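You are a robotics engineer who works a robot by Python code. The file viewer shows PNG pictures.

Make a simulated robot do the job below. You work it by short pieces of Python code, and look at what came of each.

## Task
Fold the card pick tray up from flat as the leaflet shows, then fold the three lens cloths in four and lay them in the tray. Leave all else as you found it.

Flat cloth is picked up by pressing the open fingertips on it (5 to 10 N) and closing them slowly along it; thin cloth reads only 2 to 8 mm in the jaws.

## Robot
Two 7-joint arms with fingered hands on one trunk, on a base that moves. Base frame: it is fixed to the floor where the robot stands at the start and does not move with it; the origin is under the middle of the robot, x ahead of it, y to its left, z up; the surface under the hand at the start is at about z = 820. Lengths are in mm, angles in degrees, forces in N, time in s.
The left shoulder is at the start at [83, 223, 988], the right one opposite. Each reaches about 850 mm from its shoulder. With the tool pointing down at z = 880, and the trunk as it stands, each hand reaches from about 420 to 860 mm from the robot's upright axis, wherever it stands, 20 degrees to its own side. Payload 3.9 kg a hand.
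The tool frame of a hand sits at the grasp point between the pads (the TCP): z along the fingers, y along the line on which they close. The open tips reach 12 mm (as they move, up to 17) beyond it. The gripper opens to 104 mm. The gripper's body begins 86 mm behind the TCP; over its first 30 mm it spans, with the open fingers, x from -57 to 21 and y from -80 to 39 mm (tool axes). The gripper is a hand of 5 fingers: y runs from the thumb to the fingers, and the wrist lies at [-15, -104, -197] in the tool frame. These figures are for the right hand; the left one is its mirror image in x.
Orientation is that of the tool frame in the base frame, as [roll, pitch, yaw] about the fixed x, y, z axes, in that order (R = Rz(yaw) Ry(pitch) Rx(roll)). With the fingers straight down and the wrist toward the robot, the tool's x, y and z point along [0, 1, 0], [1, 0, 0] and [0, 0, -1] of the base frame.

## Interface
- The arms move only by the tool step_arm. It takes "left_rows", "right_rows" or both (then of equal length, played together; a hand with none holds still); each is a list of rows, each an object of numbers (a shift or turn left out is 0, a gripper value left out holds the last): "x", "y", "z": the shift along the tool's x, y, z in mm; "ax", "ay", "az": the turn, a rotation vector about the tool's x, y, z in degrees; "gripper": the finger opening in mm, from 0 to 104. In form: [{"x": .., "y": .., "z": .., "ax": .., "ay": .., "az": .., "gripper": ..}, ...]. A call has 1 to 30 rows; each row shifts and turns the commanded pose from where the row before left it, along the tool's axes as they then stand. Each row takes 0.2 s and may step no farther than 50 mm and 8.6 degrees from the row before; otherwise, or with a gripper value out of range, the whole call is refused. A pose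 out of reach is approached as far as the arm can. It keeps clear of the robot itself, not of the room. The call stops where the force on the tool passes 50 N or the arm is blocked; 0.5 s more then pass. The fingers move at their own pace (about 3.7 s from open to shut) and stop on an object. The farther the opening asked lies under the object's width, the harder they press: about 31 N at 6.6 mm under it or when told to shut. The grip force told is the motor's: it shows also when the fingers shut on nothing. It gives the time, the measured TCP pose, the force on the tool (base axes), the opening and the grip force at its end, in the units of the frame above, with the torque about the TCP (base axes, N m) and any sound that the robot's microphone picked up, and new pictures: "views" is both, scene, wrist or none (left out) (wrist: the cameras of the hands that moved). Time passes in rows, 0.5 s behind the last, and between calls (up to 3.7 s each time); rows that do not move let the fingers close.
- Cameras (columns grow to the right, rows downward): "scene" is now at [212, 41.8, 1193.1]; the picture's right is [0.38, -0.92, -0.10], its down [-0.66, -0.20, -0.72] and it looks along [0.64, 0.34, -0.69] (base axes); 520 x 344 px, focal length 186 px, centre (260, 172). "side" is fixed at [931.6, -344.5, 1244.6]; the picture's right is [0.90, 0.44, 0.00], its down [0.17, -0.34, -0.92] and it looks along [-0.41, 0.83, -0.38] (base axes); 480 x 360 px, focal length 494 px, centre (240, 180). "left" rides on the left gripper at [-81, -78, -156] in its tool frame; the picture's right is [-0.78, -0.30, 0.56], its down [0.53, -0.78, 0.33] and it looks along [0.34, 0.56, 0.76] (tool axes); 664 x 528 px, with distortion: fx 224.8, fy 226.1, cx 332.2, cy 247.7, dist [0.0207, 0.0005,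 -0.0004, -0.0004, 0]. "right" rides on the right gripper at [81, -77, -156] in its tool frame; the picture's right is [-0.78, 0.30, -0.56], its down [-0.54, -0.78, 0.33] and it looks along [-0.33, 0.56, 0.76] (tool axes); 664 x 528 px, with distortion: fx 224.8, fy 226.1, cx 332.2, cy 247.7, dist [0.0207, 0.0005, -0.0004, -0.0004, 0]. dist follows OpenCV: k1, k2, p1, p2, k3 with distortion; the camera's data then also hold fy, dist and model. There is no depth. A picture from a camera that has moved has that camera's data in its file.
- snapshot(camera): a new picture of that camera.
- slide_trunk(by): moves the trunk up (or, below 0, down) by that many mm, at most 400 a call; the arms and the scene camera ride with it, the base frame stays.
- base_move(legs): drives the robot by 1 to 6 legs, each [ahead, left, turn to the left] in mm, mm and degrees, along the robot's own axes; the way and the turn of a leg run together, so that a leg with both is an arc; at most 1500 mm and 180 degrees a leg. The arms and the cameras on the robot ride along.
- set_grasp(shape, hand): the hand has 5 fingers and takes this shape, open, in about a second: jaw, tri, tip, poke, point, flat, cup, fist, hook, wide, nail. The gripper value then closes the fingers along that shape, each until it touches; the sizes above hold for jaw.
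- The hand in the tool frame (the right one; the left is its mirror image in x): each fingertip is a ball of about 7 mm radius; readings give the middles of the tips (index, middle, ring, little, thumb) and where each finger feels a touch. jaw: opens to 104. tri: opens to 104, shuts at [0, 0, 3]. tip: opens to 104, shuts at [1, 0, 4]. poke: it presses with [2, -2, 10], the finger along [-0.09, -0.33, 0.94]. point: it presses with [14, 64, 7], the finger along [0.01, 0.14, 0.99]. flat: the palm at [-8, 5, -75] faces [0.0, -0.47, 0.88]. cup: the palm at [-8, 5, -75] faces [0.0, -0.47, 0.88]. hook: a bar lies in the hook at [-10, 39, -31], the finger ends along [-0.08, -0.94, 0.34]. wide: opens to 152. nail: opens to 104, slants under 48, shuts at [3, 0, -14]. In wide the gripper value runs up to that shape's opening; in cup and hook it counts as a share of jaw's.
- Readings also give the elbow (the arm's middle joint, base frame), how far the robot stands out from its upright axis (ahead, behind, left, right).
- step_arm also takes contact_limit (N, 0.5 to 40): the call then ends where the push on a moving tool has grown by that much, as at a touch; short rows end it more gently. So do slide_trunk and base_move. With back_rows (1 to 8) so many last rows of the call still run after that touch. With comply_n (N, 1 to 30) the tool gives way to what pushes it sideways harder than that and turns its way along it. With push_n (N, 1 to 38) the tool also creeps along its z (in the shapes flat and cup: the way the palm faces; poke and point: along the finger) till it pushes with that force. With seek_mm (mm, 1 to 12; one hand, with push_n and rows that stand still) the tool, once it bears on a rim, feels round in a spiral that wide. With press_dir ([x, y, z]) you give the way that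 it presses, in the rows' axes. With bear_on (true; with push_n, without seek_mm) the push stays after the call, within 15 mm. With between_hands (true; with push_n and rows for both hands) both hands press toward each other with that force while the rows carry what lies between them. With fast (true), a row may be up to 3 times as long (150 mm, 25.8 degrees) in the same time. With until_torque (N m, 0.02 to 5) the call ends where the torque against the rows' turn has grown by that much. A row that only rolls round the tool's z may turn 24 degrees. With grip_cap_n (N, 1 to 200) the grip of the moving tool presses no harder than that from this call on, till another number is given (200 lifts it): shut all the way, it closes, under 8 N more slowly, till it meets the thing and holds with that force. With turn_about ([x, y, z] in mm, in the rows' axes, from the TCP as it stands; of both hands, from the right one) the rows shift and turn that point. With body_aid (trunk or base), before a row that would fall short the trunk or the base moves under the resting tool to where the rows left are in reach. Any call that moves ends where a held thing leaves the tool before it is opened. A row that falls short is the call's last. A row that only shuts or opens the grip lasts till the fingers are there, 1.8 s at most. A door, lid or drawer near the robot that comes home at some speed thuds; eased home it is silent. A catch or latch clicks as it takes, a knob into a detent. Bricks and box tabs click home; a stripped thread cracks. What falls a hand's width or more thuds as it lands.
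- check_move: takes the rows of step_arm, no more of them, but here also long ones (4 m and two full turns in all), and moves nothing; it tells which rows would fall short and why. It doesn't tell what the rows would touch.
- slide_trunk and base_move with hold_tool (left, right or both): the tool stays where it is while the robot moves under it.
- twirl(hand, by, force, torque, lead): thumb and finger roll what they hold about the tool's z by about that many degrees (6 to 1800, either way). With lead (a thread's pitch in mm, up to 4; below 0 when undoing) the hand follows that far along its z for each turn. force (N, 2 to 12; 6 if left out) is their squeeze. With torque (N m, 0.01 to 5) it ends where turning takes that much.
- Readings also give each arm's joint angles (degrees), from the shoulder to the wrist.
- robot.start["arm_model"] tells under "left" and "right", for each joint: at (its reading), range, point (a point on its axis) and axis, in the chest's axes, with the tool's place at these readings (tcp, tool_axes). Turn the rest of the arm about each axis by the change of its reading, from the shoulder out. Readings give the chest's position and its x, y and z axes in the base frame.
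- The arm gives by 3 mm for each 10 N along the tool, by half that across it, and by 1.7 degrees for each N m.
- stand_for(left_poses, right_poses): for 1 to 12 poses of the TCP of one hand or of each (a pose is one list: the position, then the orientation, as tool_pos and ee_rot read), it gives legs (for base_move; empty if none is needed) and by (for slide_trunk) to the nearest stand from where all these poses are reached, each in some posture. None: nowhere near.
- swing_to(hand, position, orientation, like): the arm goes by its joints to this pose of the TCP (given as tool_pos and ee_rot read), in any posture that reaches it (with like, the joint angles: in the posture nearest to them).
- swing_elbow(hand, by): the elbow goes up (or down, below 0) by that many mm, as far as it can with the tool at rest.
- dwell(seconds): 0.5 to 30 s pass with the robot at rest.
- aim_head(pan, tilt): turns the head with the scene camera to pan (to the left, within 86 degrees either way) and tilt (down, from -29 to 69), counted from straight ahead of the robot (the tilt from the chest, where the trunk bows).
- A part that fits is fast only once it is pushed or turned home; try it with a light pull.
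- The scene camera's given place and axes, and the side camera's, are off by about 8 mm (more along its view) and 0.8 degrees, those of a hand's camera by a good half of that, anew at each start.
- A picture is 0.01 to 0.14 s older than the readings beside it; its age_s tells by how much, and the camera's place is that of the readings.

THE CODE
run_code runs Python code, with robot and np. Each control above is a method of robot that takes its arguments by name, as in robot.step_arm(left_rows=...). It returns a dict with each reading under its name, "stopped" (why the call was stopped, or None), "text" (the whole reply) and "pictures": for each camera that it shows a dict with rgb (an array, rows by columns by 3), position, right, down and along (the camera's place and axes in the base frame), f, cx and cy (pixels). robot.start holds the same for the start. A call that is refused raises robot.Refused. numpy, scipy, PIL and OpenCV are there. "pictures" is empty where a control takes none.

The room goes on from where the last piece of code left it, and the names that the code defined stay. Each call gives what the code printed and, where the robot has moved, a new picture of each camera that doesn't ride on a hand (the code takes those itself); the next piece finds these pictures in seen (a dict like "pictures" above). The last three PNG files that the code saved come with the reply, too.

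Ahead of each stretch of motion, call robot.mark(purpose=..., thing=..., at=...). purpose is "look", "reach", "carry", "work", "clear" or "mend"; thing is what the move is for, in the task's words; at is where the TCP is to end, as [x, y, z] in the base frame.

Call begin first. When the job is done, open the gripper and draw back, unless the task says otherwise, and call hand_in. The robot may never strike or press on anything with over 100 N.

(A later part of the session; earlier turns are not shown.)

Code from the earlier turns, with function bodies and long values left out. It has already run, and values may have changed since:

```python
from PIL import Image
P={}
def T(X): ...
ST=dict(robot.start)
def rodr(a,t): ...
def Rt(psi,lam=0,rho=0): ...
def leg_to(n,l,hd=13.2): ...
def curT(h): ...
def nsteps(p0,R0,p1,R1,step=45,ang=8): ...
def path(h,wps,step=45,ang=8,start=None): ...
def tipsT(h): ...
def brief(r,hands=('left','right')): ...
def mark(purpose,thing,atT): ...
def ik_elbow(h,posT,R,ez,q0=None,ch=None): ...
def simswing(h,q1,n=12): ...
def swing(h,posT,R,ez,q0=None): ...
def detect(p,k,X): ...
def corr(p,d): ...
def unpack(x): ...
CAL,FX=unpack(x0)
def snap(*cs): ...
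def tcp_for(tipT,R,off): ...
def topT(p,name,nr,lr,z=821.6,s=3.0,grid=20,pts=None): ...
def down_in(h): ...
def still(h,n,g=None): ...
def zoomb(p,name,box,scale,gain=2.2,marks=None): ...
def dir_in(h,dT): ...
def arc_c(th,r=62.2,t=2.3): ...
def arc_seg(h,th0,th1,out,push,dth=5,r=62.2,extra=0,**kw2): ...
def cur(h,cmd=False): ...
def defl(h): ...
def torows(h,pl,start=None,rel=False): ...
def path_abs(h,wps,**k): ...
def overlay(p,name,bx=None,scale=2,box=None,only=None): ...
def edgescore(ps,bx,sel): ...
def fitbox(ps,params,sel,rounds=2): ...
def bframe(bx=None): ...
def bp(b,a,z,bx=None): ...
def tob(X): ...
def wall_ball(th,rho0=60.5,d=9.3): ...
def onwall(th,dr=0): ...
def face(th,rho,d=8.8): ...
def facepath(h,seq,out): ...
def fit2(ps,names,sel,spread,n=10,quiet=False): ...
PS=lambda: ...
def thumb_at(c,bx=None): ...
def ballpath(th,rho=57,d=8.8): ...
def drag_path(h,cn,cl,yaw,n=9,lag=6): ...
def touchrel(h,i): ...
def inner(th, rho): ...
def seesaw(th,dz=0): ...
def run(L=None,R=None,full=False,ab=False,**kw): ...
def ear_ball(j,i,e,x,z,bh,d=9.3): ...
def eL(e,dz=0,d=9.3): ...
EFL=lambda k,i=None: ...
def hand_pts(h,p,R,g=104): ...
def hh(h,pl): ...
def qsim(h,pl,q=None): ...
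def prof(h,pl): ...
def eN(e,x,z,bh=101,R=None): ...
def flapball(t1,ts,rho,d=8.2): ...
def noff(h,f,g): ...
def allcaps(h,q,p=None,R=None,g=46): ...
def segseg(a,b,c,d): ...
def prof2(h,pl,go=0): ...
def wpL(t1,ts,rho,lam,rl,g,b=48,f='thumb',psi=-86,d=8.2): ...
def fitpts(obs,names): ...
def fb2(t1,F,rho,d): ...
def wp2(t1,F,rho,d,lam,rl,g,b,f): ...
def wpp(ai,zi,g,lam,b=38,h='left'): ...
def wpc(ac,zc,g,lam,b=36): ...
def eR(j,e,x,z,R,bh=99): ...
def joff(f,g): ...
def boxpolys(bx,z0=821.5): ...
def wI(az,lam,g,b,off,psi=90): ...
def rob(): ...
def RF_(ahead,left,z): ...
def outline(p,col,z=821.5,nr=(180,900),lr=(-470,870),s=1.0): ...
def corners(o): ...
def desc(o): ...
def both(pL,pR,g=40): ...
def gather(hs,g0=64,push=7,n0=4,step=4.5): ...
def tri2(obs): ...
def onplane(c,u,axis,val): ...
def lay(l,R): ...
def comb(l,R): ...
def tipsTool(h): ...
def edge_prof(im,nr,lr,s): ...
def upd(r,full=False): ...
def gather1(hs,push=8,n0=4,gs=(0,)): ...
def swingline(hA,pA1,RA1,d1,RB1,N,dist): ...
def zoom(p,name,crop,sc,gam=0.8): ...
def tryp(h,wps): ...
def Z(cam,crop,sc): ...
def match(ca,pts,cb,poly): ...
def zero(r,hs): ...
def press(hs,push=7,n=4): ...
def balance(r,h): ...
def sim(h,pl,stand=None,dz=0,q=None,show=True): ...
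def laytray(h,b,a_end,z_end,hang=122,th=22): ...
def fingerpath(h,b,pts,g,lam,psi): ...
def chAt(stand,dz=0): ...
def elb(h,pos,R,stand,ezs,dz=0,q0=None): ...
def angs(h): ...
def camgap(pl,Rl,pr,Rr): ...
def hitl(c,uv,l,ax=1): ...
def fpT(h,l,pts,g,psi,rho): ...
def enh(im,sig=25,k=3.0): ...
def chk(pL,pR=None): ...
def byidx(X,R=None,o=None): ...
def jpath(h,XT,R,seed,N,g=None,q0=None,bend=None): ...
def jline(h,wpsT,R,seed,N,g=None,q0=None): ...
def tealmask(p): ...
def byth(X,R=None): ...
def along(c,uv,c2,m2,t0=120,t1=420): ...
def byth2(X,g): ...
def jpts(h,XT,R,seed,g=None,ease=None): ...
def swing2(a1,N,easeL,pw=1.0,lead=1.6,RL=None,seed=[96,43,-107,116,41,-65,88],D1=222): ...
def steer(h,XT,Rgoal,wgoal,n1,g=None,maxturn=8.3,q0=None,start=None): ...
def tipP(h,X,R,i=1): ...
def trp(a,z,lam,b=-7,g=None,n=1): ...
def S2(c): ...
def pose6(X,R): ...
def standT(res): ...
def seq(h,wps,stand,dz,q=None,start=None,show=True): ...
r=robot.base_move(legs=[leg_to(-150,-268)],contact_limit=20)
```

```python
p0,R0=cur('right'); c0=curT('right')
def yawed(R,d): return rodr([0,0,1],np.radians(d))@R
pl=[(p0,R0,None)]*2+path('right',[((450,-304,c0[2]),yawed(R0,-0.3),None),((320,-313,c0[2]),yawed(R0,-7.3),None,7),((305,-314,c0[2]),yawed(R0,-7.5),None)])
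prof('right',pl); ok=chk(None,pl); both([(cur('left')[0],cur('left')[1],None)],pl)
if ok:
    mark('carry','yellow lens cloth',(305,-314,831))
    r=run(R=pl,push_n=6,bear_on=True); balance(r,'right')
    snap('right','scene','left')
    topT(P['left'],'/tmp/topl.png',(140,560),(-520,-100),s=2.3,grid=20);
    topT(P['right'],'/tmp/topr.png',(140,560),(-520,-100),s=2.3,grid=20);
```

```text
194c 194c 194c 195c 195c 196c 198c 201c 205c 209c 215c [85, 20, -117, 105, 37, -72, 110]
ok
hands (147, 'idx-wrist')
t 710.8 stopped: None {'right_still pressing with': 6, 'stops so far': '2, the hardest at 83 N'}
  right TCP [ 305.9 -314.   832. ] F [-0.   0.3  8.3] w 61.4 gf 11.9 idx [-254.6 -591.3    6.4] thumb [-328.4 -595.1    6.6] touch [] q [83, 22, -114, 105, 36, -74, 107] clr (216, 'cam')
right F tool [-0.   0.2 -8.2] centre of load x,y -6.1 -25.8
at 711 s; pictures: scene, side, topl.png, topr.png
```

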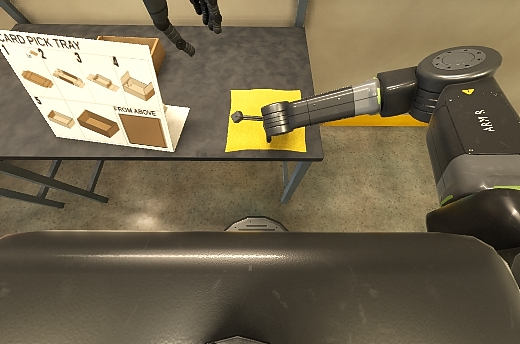

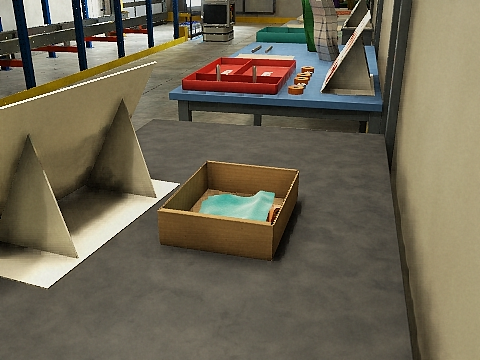

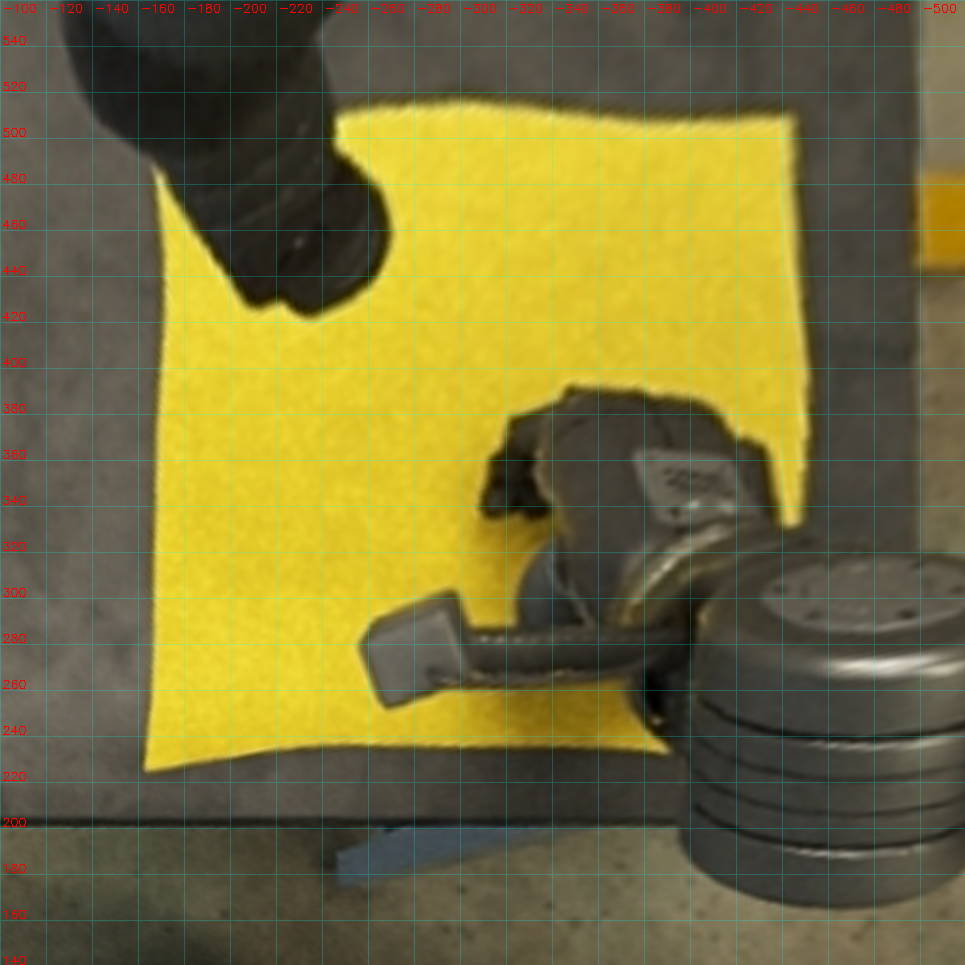

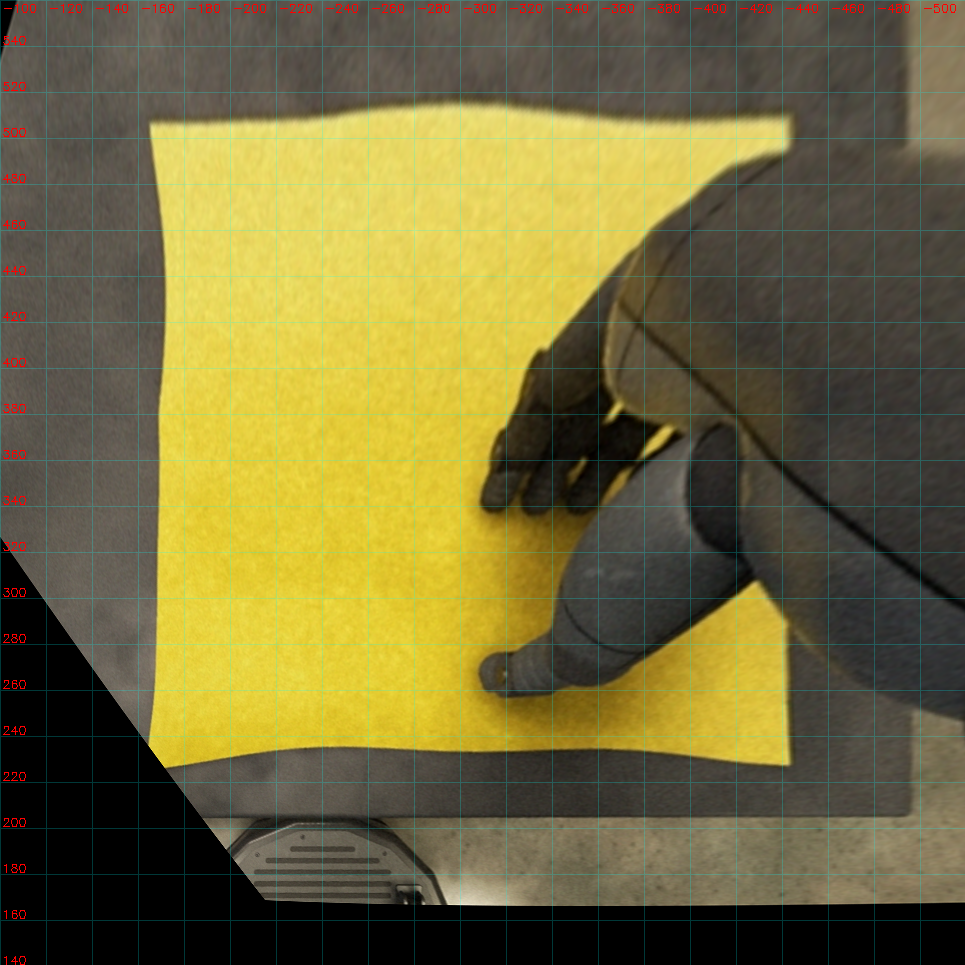

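```python
p0,R0=cur('right'); c0=curT('right')
pl=path('right',[((c0[0]-44,c0[1],c0[2]),yawed(R0,-0.4),None,3),((c0[0]-49.5,c0[1],c0[2]),yawed(R0,-0.4),None)])
mark('carry','yellow lens cloth',(256,-314,831))
r=run(R=pl,push_n=5); balance(r,'right')
snap('right','scene','left')
topT(P['left'],'/tmp/topl.png',(120,500),(-520,-100),s=2.3,grid=20);
topT(P['right'],'/tmp/topr.png',(120,500),(-520,-100),s=2.3,grid=20);
zoom(P['right'],'/tmp/r.png',(200,100,664,528),2.4,1.0)
```

```text
t 712.2 stopped: None {'stops so far': '2, the hardest at 83 N'}
  right TCP [ 256.5 -313.4  831.5] F [1.5 0.8 6.6] w 35.1 gf 0.3 idx [-316.6 -592.6    7.3] thumb [-364.1 -595.3    8.2] touch [] q [80, 22, -114, 114, 32, -82, 113] clr (234, 'cam')
right F tool [ 0.6  1.7 -6.5] centre of load x,y -4.3 -12.7
at 712 s; pictures: scene, side, topl.png, topr.png, r.png
```

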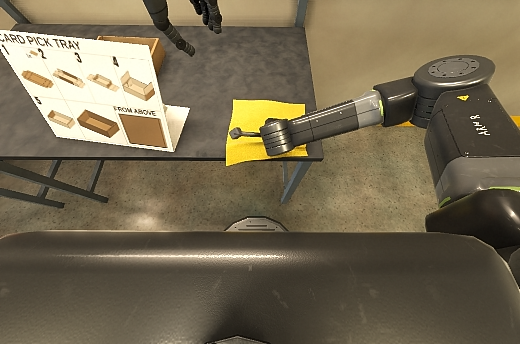

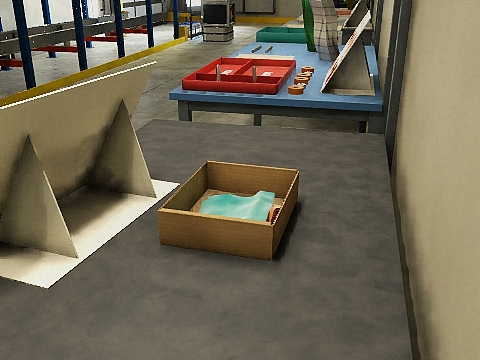

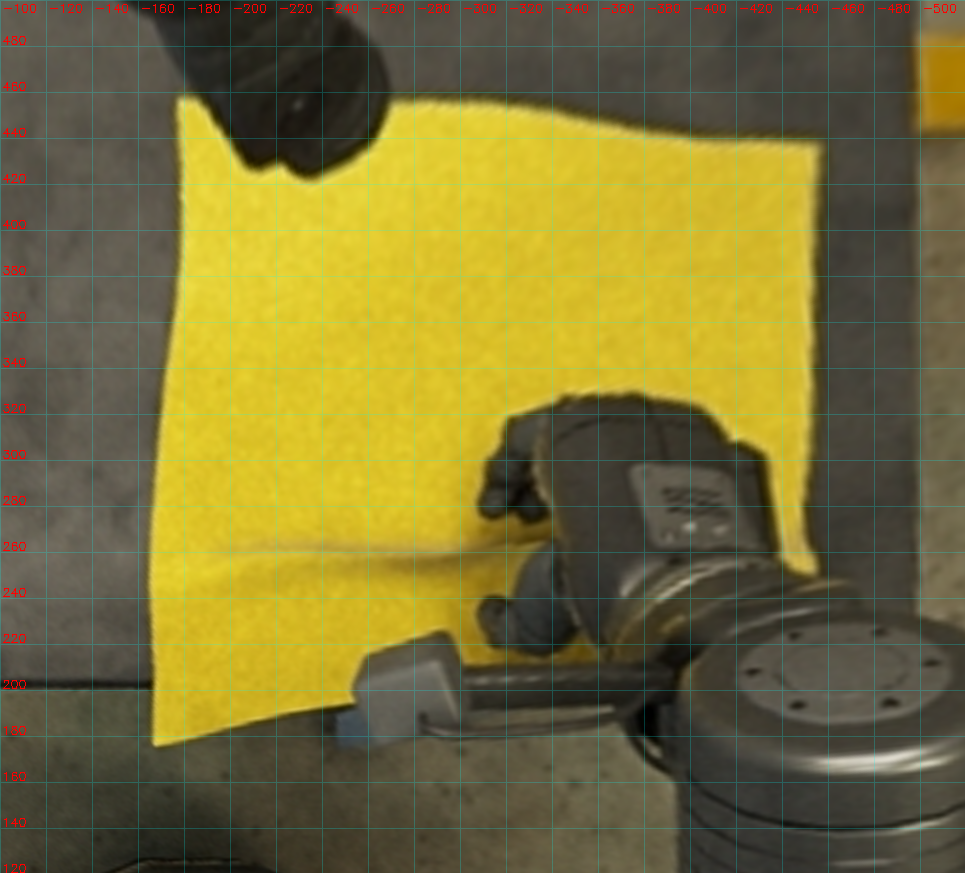

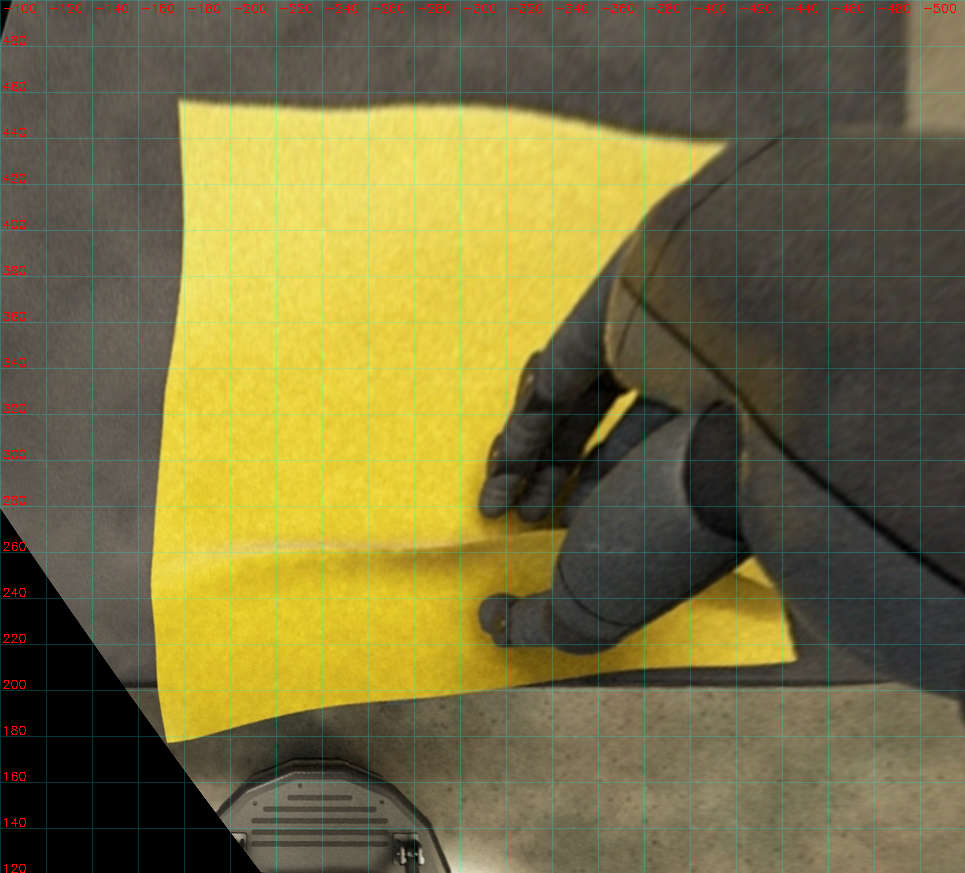

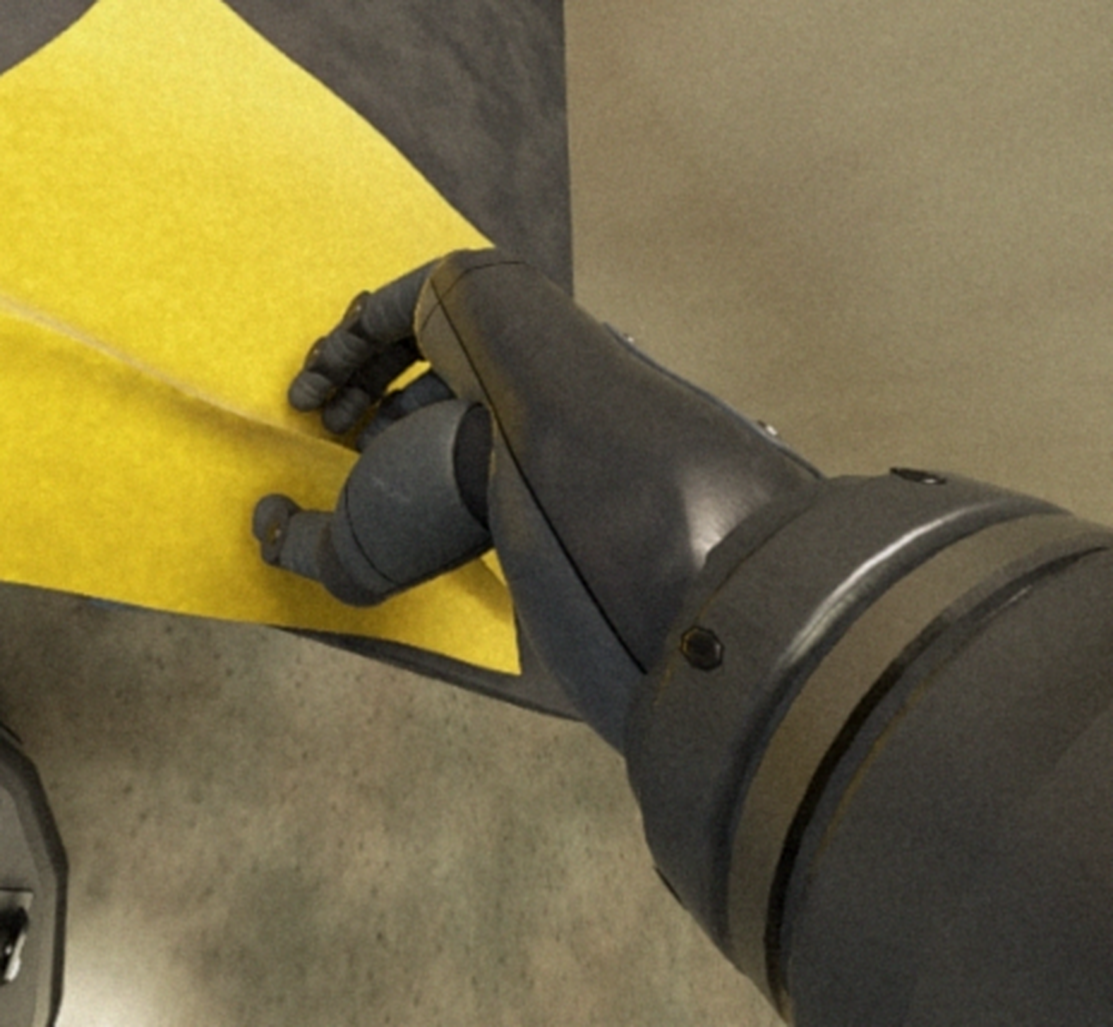

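```python
mark('mend','yellow lens cloth',(256,-314,831))
r=robot.step_arm(right_rows=[{'x':0,'gripper':44},{'x':0,'gripper':53},{'x':0,'gripper':62},{'x':0},{'x':0}],push_n=5,grip_cap_n=16); upd(r)
print(r['stopped'],curT('right'),ST['right_width'],ST['right_finger_force']); balance(r,'right'); print(tipsT('right'))
snap('right','scene','left')
topT(P['left'],'/tmp/topl.png',(120,500),(-520,-100),s=2.3,grid=20);
topT(P['right'],'/tmp/topr.png',(120,500),(-520,-100),s=2.3,grid=20);
zoom(P['right'],'/tmp/r.png',(200,100,664,528),2.4,1.0)
```

```text
None [ 256.9 -313.2  831.4] 39.0 3.2
right F tool [ 0.2  0.7 -5.2] centre of load x,y -1.1 31.5
[[ 283.1 -310.6  827.6]
 [ 284.8 -326.5  829.2]
 [ 280.5 -344.1  832.2]
 [ 280.6 -358.   843.4]
 [ 237.  -311.2  830.4]]
at 715 s; pictures: scene, side, topl.png, topr.png, r.png
```

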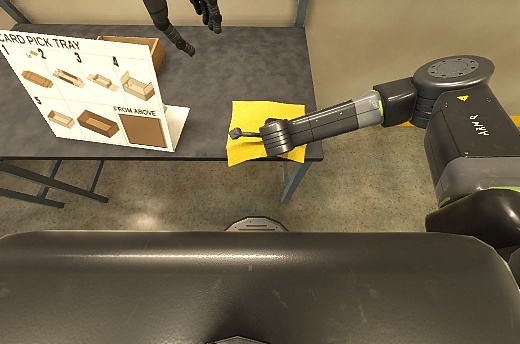

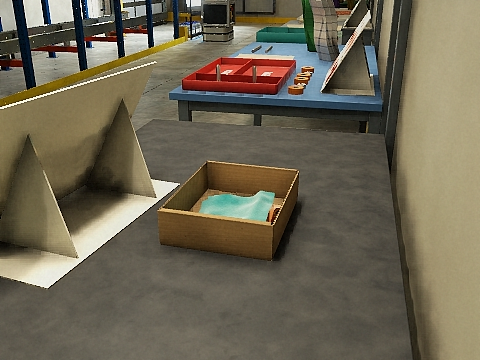

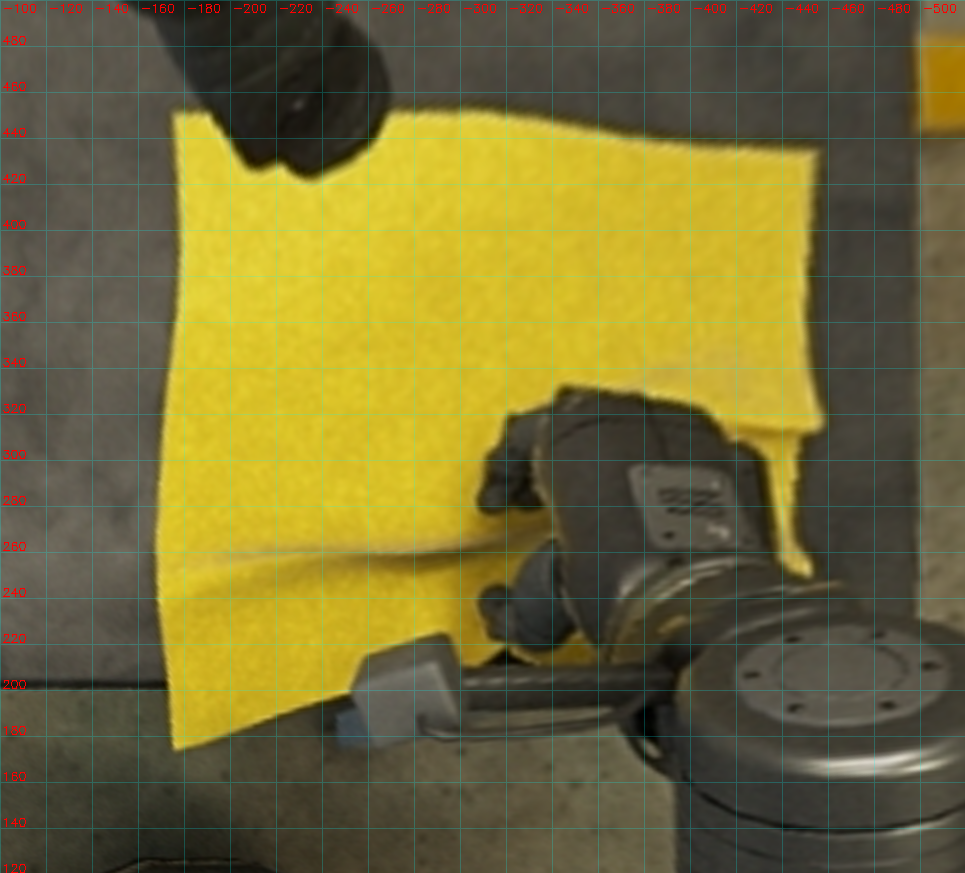

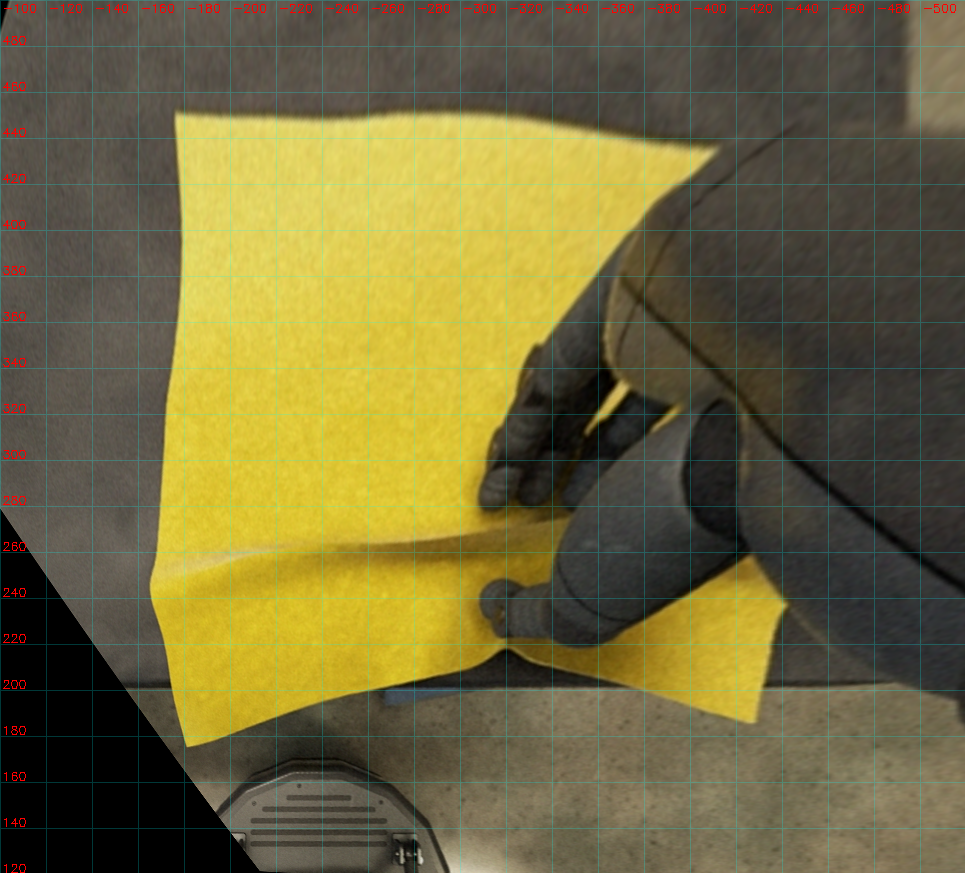

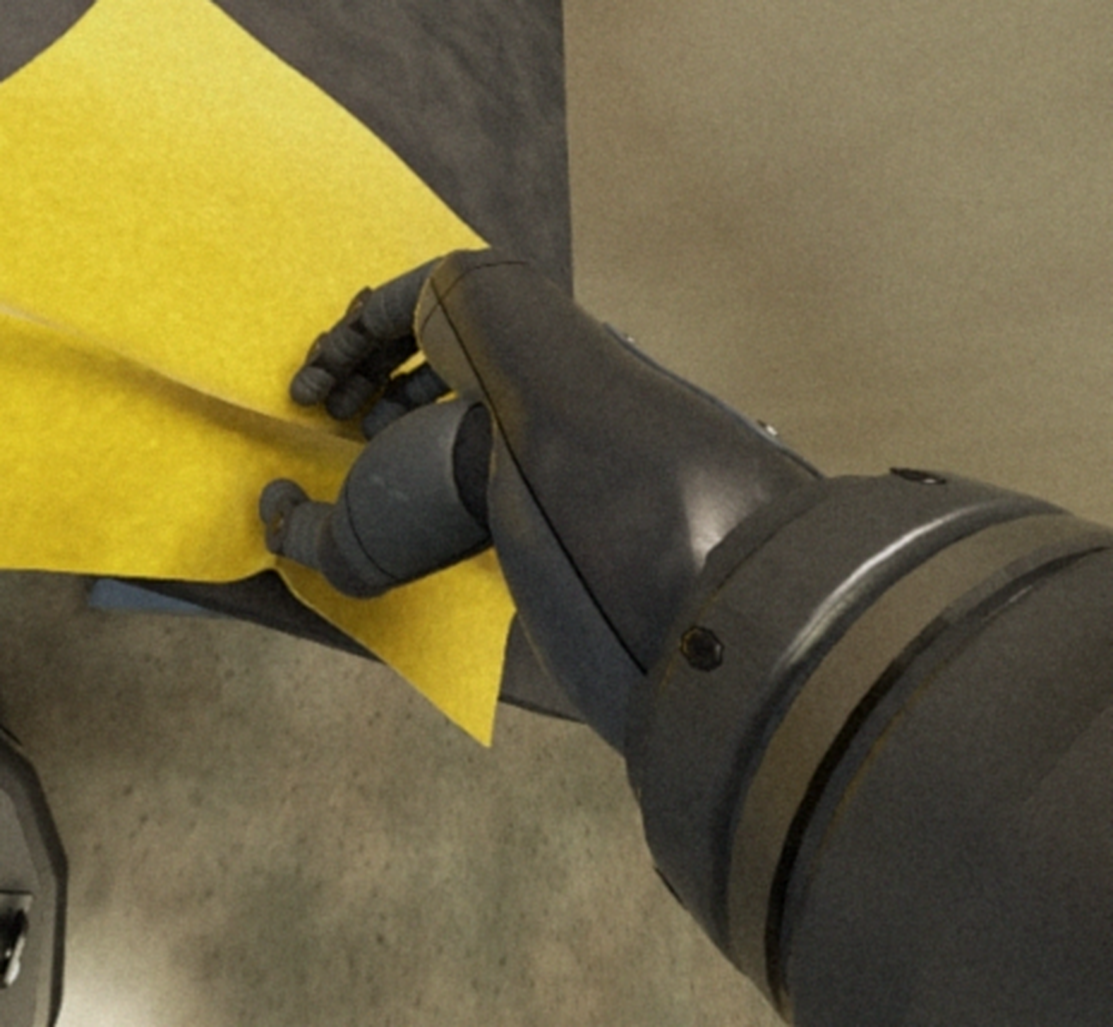

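```python
print(r['text'])
s=robot.snapshot(camera='right'); print(s['text']); P['right']=corr(s['pictures']['right'],CAL['right'])
zoom(P['right'],'/tmp/r.png',(100,100,564,528),2.4,1.0)
```

```text
time: 714.8
left_tool_pos: [288.0, -114.7, 1179.5]
left_ee_rot: [164.6, 10.0, 52.6]
left_wrist_force: [1.0, 1.0, 0.1]
left_mean force: [0.93, 1.07, 0.15]
left_moment: [-0.09, 0.14, -0.12]
left_width: 41.6
left_finger_force: 0.2
left_shape: jaw
left_fingertips: [[-6.0, 28.5, 3.7], [10.4, 29.3, 4.5], [28.2, 30.5, -0.2], [41.4, 30.8, -12.0], [0.2, -30.1, 3.0]]
left_joint angles: [120.1, 58.6, -98.4, 120.7, 106.4, -43.6, 18.7]
left_elbow: [-19.0, 226.0, 1296.0]
right_tool_pos: [321.6, -246.3, 831.4]
right_ee_rot: [179.6, 0.1, 97.8]
right_wrist_force: [0.3, 0.6, 5.3]
right_mean force: [-0.38, 0.27, 5.01]
right_moment: [-0.01, -0.22, -0.02]
right_width: 39.0
right_finger_force: 3.2
right_shape: jaw
right_fingertips: [[5.1, 25.8, 4.0], [-10.6, 29.1, 2.4], [-28.5, 26.4, -0.6], [-42.4, 27.9, -11.7], [0.2, -20.0, 0.9]]
right_joint angles: [80.2, 22.3, -113.7, 114.1, 31.6, -81.6, 112.6]
right_elbow: [301.0, -545.0, 1141.0]
right joints allow a turn about the tool's z of: [80.0, -80.0]
trunk travel left (down, up): [-322.0, 69.0]
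robot x, y, heading: [-82.9, -293.8, 13.0]
stands out: [470.0, 350.0, 560.0, 400.0]
chest position: [-106.7, -299.2, 1207.8]
chest axes: [[0.974, 0.2258, -0.0197], [-0.2258, 0.9742, -0.0009], [0.019, 0.0053, 0.9998]]
head pan, tilt: [0.0, 66.0]
stops so far: 2, the hardest at 83 N
taken
at 715 s; pictures: r.png
```

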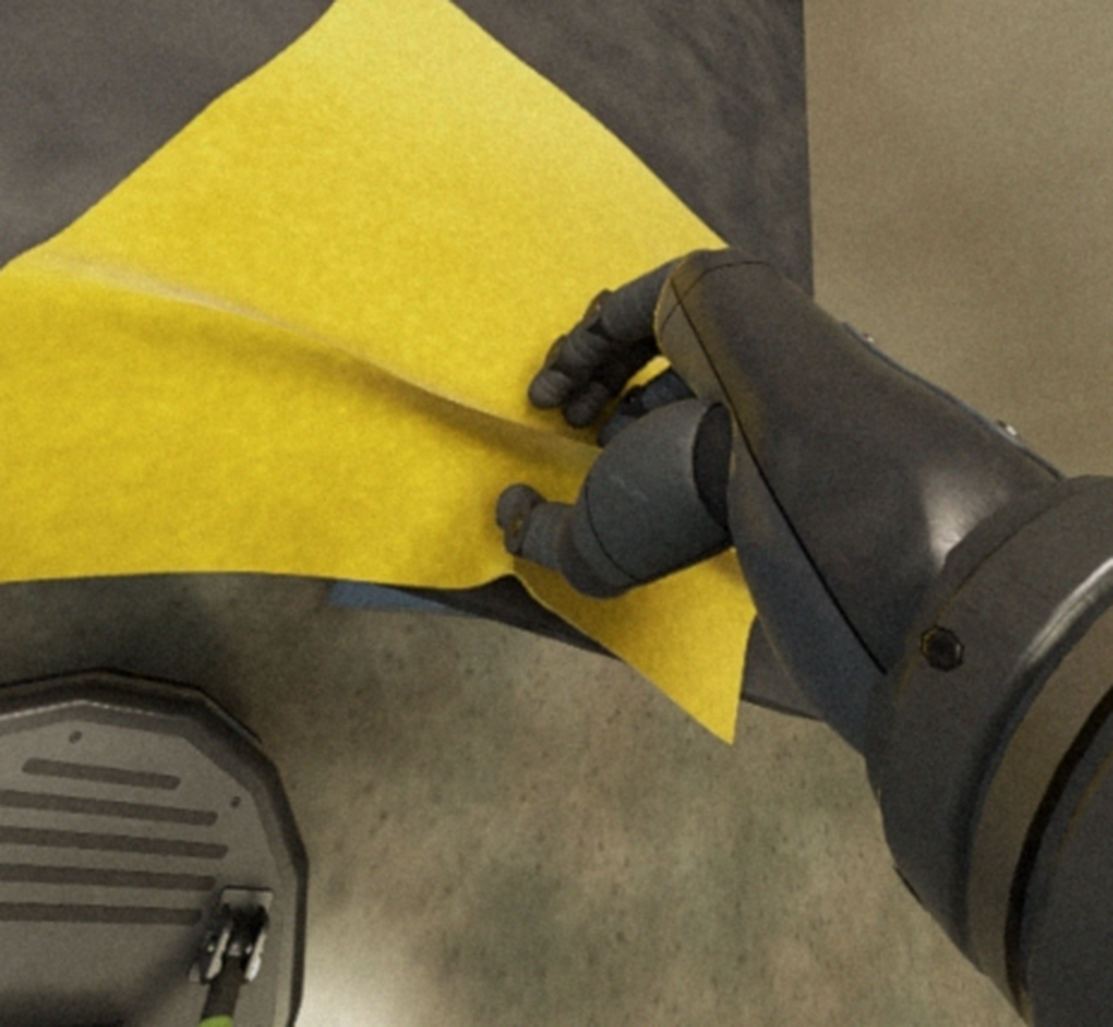

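```python
r=robot.step_arm(right_rows=[{'ax':-0.5,'gripper':62},{'x':0},{'x':0}],push_n=4); upd(r)
print(r['time'],r['stopped'],curT('right'),ST['right_width'],ST['right_finger_force']); balance(r,'right'); print(tipsT('right'))
snap('right','scene','left')
topT(P['left'],'/tmp/topl.png',(120,500),(-520,-100),s=2.3,grid=20);
topT(P['right'],'/tmp/topr.png',(120,500),(-520,-100),s=2.3,grid=20);
```

```text
716.1 None [ 255.7 -313.6  831.9] 33.5 0.1
right F tool [ 0.3  0.7 -4.6] centre of load x,y -4.6 -21.9
[[ 280.7 -310.5  827.9]
 [ 279.1 -326.4  829.3]
 [ 271.8 -343.7  832.2]
 [ 273.1 -357.1  843.7]
 [ 235.5 -310.2  828.9]]
at 716 s; pictures: scene, side, topl.png, topr.png
```

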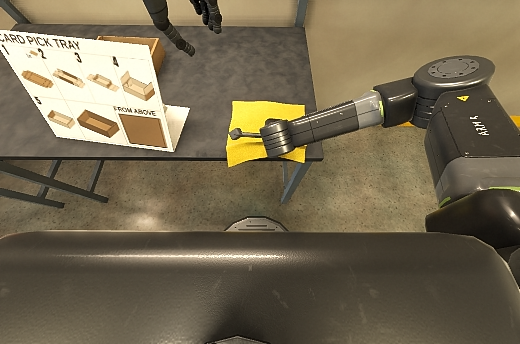

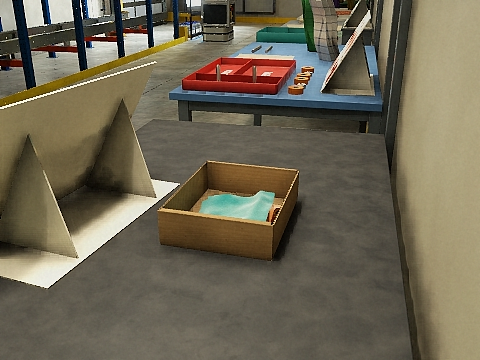

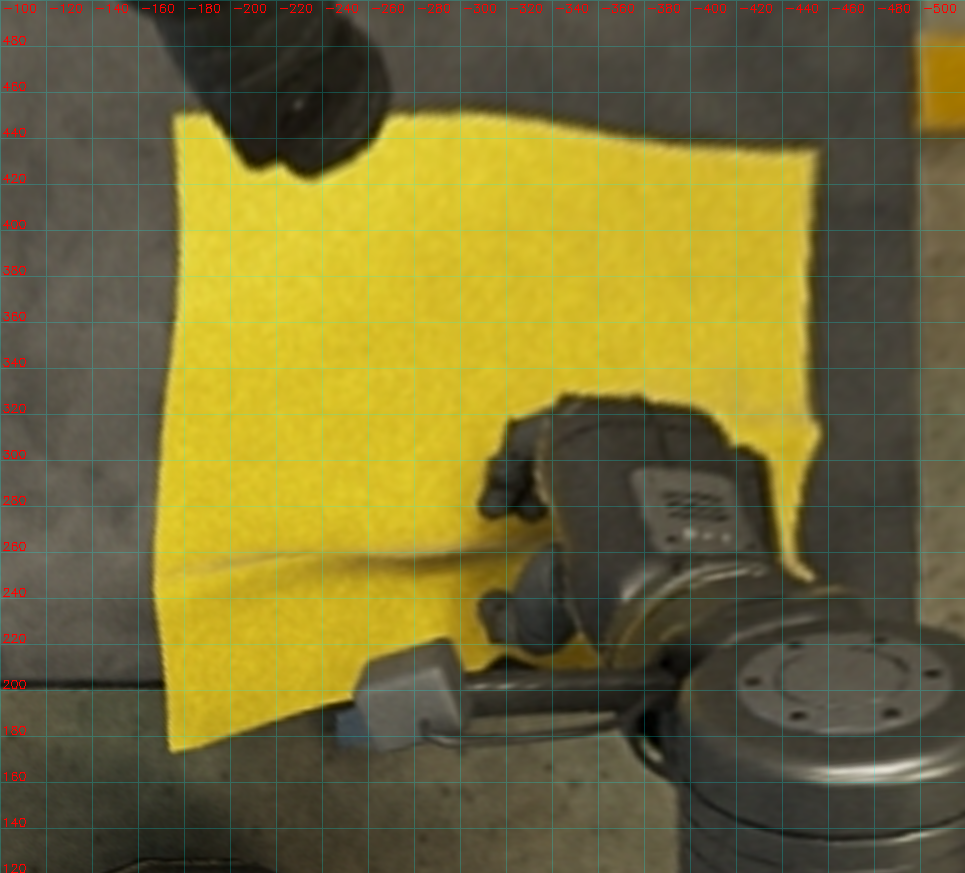

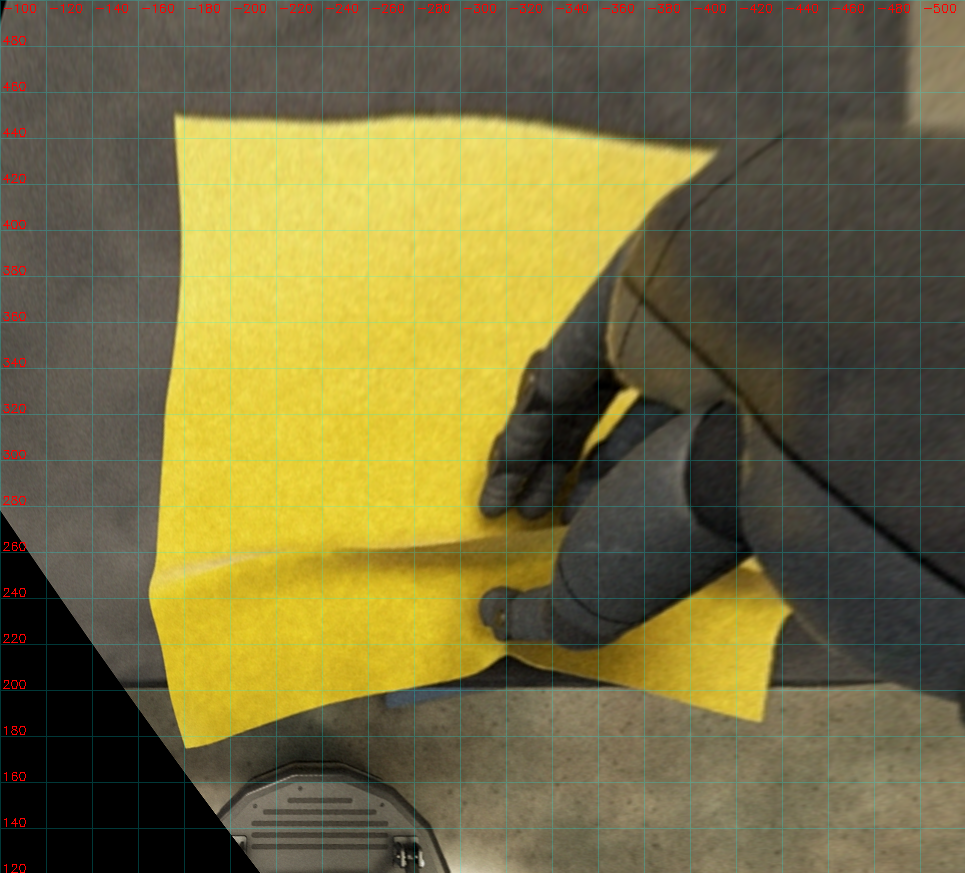

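```python
pR=path('right',[((256,-314,846),None,None),((250,-330,872),Rt(-4,5,2),48),((215,-390,885),Rt(0,22,9),48,3),((180,-418,868),Rt(0,36,12),48,3)])
pL=path('left',[((300,-185,1090),Rt(-32,14,-11),46),((305,-188,1010),Rt(-16,15,-12),48),((250,-190,930),Rt(-4,25,-12),48),((180,-192,868),Rt(0,36,-12),48)])
print(len(pL),len(pR))
prof('left',pL); prof('right',pR); both(pL,pR); ok=chk(pL,pR)
```

```text
11 8
178p 156p 138p 125p 123p 134p 140p 146p 154p 164p 173p [57, 36, -123, 133, -39, -99, 116]
237c 270c 308c 345c 381c 399c 416c 432c [68, 48, -138, 136, -44, -93, 127]
hands (65, 'cam-cam')
ok
at 716 s; pictures: scene, side
```

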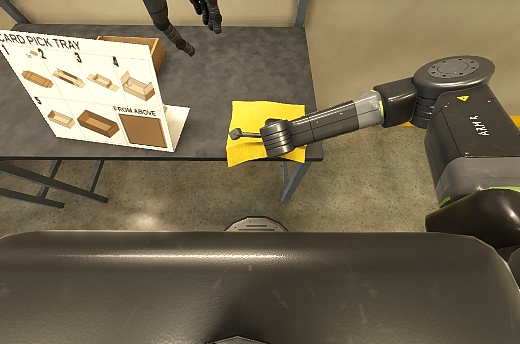

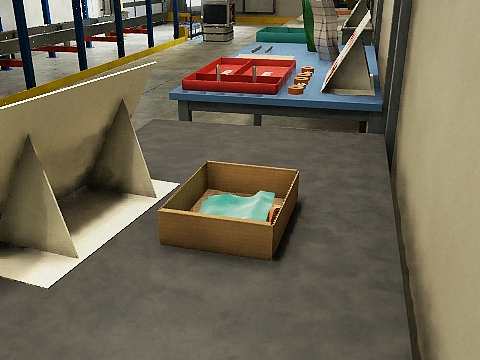

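```python
mark('reach','yellow lens cloth',(180,-418,868))
r=run(L=pL,R=pR)
snap('right','scene','left')
print(tipsT('left'),tipsT('right'))
topT(P['scene'],'/tmp/top.png',(120,500),(-520,-100),s=2.3,grid=20);
for c in ['left','right']:
    Image.fromarray(P[c]['rgb']).resize((1328,1056),Image.LANCZOS).save(f'/tmp/{c}.png')
```

```text
t 719.5 stopped: None {'stops so far': '2, the hardest at 83 N'}
  left TCP [ 181.2 -194.3  867.6] F [ 0.3  1.  -1.1] w 47.1 gf 0.1 idx [-395.3 -488.7   61.9] thumb [-446.  -485.7   24.9] touch [] q [54, 38, -119, 133, -41, -96, 114] clr (174, 'palm')
  right TCP [ 180.  -417.9  866.3] F [-0.3 -0.2  0.6] w 47.3 gf 0.2 idx [-384.9 -698.6   60.6] thumb [-435.4 -707.3   24.2] touch [] q [58, 53, -126, 136, -47, -86, 121] clr (432, 'cam')
[[ 207.1 -201.2  883.4]
 [ 209.7 -184.8  881. ]
 [ 209.7 -166.4  881.4]
 [ 206.1 -150.7  889.9]
 [ 156.6 -195.6  846.4]] [[ 206.5 -411.4  882.1]
 [ 208.9 -427.9  879.2]
 [ 208.8 -445.9  879.7]
 [ 205.1 -461.6  888.5]
 [ 155.6 -417.4  845.7]]
at 719 s; pictures: scene, side, top.png, left.png, right.png
```

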